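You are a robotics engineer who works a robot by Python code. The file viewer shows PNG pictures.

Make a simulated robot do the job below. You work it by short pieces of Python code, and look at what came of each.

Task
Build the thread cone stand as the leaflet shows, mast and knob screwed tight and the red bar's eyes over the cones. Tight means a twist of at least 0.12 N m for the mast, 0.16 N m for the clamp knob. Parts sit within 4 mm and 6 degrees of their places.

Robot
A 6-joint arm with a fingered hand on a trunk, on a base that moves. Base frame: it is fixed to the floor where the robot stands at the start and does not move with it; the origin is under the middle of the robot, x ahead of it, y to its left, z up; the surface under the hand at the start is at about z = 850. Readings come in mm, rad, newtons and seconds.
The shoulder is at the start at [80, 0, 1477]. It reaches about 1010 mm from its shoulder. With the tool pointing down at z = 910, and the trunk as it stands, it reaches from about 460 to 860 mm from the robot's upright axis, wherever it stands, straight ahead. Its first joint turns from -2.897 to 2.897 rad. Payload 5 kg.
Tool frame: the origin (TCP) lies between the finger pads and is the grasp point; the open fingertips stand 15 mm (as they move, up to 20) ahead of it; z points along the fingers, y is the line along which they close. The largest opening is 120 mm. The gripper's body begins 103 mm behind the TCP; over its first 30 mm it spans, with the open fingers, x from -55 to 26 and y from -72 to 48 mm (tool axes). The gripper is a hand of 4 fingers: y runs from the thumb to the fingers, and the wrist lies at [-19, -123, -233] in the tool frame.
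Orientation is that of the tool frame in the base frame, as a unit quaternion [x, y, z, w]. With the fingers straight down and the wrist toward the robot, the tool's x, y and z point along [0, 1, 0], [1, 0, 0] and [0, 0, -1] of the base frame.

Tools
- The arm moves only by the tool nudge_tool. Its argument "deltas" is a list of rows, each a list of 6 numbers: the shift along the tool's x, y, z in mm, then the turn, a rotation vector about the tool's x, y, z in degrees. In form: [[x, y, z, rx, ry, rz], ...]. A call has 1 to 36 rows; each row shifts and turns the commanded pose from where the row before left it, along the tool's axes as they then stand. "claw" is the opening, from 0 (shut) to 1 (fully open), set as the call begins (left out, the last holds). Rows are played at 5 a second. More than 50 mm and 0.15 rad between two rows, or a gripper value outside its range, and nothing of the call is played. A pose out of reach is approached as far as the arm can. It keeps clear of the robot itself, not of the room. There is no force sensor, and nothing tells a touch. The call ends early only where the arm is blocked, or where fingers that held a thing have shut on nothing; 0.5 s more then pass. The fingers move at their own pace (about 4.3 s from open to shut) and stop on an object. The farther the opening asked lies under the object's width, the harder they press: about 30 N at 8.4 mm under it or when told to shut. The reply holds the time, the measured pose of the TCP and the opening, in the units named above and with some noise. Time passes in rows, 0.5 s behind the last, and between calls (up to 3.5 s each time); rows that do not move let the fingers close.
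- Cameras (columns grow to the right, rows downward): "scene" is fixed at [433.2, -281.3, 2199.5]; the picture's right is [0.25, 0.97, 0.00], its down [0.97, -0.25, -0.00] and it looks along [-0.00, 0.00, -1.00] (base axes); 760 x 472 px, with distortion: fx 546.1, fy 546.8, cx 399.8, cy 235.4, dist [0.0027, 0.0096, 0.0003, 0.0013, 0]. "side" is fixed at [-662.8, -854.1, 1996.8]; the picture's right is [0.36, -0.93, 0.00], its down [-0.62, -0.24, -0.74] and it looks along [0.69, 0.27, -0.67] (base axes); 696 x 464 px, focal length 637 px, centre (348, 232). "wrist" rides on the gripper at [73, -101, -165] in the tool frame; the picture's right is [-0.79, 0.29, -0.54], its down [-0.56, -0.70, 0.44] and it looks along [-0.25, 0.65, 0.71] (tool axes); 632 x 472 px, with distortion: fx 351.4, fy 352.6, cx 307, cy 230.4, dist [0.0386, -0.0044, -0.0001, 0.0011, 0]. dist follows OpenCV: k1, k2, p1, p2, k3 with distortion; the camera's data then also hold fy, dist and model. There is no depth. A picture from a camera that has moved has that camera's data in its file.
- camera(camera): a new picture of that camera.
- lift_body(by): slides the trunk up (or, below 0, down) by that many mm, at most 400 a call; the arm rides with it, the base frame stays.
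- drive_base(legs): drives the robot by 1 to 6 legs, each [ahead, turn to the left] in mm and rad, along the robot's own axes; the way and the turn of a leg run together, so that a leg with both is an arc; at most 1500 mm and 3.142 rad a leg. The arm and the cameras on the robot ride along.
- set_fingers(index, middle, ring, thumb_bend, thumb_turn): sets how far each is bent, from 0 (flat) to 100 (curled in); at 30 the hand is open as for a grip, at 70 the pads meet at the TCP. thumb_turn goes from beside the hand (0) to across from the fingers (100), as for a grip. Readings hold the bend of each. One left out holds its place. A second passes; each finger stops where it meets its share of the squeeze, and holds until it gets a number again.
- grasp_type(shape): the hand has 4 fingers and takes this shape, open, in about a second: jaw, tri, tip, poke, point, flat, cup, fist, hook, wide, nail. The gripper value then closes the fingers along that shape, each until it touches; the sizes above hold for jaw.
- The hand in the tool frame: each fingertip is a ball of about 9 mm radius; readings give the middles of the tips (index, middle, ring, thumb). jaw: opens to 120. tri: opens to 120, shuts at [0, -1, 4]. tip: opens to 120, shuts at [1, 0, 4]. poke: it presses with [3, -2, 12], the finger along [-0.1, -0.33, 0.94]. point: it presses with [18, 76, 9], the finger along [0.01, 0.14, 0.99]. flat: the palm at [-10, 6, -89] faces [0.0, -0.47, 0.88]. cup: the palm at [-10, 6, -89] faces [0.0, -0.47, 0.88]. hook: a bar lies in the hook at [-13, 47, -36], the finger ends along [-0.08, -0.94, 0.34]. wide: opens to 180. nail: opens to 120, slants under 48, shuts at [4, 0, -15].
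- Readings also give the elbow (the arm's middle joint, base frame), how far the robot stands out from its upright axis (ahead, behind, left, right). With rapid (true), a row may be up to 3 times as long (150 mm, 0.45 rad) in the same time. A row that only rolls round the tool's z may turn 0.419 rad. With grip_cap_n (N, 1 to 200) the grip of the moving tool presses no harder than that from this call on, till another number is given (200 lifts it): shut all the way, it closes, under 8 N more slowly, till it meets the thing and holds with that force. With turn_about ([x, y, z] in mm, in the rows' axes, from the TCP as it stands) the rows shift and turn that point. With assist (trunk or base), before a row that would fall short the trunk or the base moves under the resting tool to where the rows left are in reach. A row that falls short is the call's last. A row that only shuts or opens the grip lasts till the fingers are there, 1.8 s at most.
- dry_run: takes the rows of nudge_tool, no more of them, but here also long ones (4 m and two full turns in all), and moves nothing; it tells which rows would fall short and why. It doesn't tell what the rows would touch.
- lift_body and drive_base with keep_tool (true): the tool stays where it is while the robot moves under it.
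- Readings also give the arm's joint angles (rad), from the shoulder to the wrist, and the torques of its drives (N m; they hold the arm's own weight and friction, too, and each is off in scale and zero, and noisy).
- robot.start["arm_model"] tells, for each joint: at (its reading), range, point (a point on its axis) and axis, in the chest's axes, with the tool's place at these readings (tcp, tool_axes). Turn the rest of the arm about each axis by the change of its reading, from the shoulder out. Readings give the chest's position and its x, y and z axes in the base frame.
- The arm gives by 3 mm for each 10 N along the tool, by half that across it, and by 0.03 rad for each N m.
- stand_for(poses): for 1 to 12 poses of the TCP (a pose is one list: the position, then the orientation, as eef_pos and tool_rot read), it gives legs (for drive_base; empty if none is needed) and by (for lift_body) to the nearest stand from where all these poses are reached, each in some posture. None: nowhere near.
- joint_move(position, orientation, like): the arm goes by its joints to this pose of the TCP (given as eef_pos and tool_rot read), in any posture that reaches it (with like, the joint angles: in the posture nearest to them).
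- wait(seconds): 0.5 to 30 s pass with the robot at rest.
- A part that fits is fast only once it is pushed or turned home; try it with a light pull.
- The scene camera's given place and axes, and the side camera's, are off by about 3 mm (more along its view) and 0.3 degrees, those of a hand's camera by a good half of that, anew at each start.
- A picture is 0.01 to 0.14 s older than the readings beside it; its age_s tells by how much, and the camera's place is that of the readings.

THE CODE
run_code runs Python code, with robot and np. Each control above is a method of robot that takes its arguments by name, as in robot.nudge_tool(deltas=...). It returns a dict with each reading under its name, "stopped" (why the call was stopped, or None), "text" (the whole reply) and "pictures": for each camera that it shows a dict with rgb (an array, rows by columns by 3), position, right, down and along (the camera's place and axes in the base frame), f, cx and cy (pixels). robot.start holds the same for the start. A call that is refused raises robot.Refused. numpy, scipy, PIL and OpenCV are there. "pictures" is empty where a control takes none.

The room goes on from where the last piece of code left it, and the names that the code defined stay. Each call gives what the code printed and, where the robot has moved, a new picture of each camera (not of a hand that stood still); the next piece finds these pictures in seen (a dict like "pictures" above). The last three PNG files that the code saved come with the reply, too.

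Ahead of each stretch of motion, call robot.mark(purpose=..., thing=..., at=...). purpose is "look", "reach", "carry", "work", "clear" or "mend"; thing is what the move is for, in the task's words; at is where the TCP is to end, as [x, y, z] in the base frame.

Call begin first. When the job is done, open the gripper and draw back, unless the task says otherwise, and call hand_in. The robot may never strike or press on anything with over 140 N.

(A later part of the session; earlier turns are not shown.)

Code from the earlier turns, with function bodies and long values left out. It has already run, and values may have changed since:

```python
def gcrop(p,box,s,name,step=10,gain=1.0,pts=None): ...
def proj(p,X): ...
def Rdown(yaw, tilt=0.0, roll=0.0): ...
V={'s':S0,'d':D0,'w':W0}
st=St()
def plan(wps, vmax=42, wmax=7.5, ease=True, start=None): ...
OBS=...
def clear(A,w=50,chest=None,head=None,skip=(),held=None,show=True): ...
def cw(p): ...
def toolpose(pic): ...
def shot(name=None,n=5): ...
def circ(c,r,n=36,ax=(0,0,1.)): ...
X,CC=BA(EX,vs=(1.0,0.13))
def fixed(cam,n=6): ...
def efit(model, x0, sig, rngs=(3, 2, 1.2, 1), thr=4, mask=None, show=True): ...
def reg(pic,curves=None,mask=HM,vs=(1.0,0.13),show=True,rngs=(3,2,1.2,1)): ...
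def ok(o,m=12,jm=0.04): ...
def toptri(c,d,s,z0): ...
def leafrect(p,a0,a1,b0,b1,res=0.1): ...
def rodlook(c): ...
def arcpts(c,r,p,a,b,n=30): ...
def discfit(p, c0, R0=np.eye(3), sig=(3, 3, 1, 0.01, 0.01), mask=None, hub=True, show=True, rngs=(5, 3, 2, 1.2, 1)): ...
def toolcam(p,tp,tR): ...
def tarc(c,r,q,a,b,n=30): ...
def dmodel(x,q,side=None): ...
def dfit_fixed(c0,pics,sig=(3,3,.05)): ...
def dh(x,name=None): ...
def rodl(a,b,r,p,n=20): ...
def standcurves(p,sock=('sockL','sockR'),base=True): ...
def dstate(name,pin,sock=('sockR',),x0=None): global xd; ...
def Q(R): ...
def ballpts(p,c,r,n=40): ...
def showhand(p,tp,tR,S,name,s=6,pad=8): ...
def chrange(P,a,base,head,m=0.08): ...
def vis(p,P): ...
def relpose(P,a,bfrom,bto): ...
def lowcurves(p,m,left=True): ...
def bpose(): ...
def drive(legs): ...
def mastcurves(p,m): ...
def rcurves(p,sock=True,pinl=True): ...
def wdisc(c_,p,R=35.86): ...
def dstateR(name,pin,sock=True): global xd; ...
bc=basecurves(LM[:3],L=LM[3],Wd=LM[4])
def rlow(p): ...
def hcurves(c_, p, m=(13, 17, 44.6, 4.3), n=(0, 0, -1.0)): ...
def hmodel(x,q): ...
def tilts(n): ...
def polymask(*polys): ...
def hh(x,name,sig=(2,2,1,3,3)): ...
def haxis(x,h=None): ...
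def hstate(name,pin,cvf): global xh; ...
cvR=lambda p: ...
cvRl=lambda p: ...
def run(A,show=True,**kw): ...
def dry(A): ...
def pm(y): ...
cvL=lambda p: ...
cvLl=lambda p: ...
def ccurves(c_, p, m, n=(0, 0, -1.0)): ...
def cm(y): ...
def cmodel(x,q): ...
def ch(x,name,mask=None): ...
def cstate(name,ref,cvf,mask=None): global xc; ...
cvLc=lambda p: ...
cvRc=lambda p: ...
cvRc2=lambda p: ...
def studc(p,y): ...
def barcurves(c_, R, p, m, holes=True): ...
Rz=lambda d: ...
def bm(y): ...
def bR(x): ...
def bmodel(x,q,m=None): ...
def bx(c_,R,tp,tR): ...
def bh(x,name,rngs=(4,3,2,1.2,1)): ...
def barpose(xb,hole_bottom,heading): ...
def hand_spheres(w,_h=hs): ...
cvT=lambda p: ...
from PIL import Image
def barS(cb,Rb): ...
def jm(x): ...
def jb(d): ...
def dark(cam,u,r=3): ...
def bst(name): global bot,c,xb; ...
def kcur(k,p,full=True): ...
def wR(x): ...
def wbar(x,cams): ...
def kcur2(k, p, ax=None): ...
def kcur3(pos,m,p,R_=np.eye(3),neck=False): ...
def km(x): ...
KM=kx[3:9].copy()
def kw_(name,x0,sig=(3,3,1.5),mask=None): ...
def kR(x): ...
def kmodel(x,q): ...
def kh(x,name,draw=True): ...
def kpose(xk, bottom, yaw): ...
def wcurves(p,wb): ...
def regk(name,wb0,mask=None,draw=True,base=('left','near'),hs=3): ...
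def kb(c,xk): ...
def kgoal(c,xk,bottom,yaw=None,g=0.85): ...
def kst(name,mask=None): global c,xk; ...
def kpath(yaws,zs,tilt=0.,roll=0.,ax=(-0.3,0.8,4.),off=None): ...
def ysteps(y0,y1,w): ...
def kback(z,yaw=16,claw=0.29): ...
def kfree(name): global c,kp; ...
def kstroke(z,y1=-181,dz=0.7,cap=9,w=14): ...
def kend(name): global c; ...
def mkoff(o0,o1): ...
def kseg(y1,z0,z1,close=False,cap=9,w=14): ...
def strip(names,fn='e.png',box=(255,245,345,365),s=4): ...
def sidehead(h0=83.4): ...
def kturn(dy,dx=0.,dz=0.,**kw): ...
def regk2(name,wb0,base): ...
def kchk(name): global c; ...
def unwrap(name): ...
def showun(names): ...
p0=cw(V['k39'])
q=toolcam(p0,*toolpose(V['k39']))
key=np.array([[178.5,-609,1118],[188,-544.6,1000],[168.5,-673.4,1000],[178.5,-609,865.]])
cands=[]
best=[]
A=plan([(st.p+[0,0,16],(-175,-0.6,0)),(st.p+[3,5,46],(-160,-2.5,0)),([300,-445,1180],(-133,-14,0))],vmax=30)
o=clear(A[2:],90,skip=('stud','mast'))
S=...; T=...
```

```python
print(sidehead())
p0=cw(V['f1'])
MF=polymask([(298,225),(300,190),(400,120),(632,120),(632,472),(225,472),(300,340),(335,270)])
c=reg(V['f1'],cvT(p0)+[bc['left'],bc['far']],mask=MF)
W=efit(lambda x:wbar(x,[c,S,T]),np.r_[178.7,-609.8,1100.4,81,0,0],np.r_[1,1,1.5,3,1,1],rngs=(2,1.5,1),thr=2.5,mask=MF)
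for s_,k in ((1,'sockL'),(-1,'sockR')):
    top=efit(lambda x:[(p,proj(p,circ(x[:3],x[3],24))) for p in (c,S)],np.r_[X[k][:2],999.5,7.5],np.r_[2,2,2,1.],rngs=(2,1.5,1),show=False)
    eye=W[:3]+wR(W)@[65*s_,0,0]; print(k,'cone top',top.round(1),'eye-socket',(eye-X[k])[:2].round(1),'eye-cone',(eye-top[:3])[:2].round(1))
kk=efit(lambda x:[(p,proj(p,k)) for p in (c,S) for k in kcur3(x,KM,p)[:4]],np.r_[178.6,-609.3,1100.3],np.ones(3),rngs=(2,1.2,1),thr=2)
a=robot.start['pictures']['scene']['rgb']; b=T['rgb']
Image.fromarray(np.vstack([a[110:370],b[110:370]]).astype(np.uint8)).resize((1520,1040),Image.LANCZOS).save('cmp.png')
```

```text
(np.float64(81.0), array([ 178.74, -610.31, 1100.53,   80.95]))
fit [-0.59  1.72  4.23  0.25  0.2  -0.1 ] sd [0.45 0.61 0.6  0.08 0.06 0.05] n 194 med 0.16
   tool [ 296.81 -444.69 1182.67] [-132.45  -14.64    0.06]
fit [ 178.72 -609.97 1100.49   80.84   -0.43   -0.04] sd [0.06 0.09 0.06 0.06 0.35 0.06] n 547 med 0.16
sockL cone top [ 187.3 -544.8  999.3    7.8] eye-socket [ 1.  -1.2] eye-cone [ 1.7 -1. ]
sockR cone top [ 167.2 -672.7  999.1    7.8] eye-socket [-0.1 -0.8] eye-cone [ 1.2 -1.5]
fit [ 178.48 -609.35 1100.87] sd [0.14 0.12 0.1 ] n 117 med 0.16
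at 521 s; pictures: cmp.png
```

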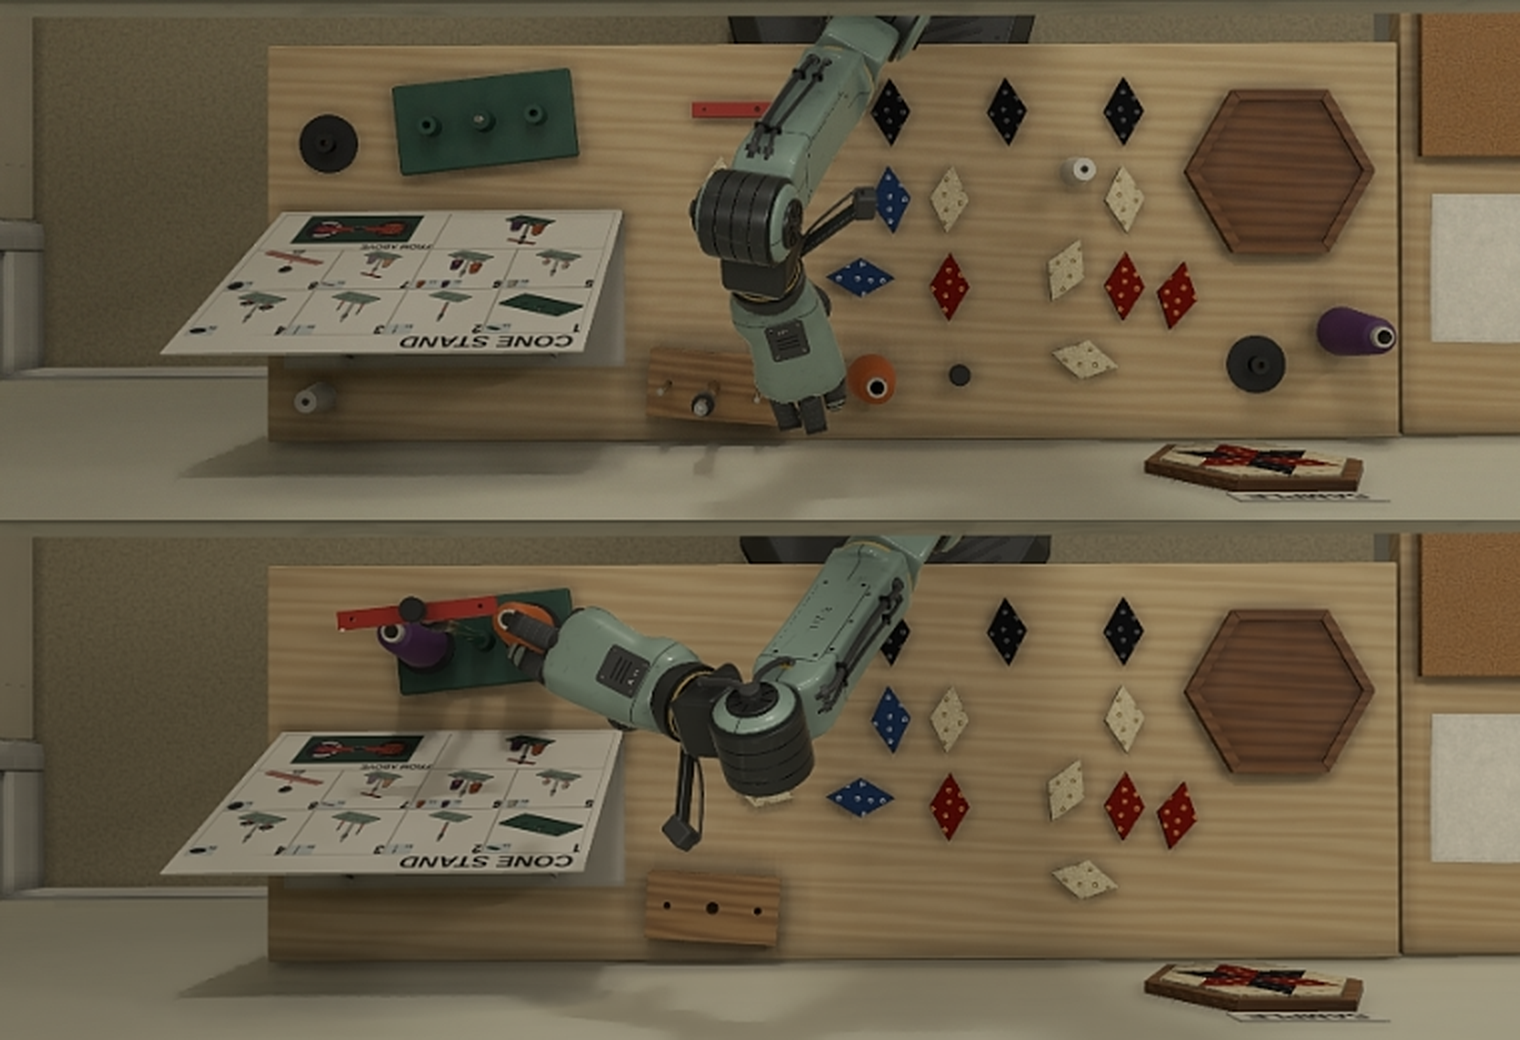

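Request:
hand_in()

```text
Handed in.
```

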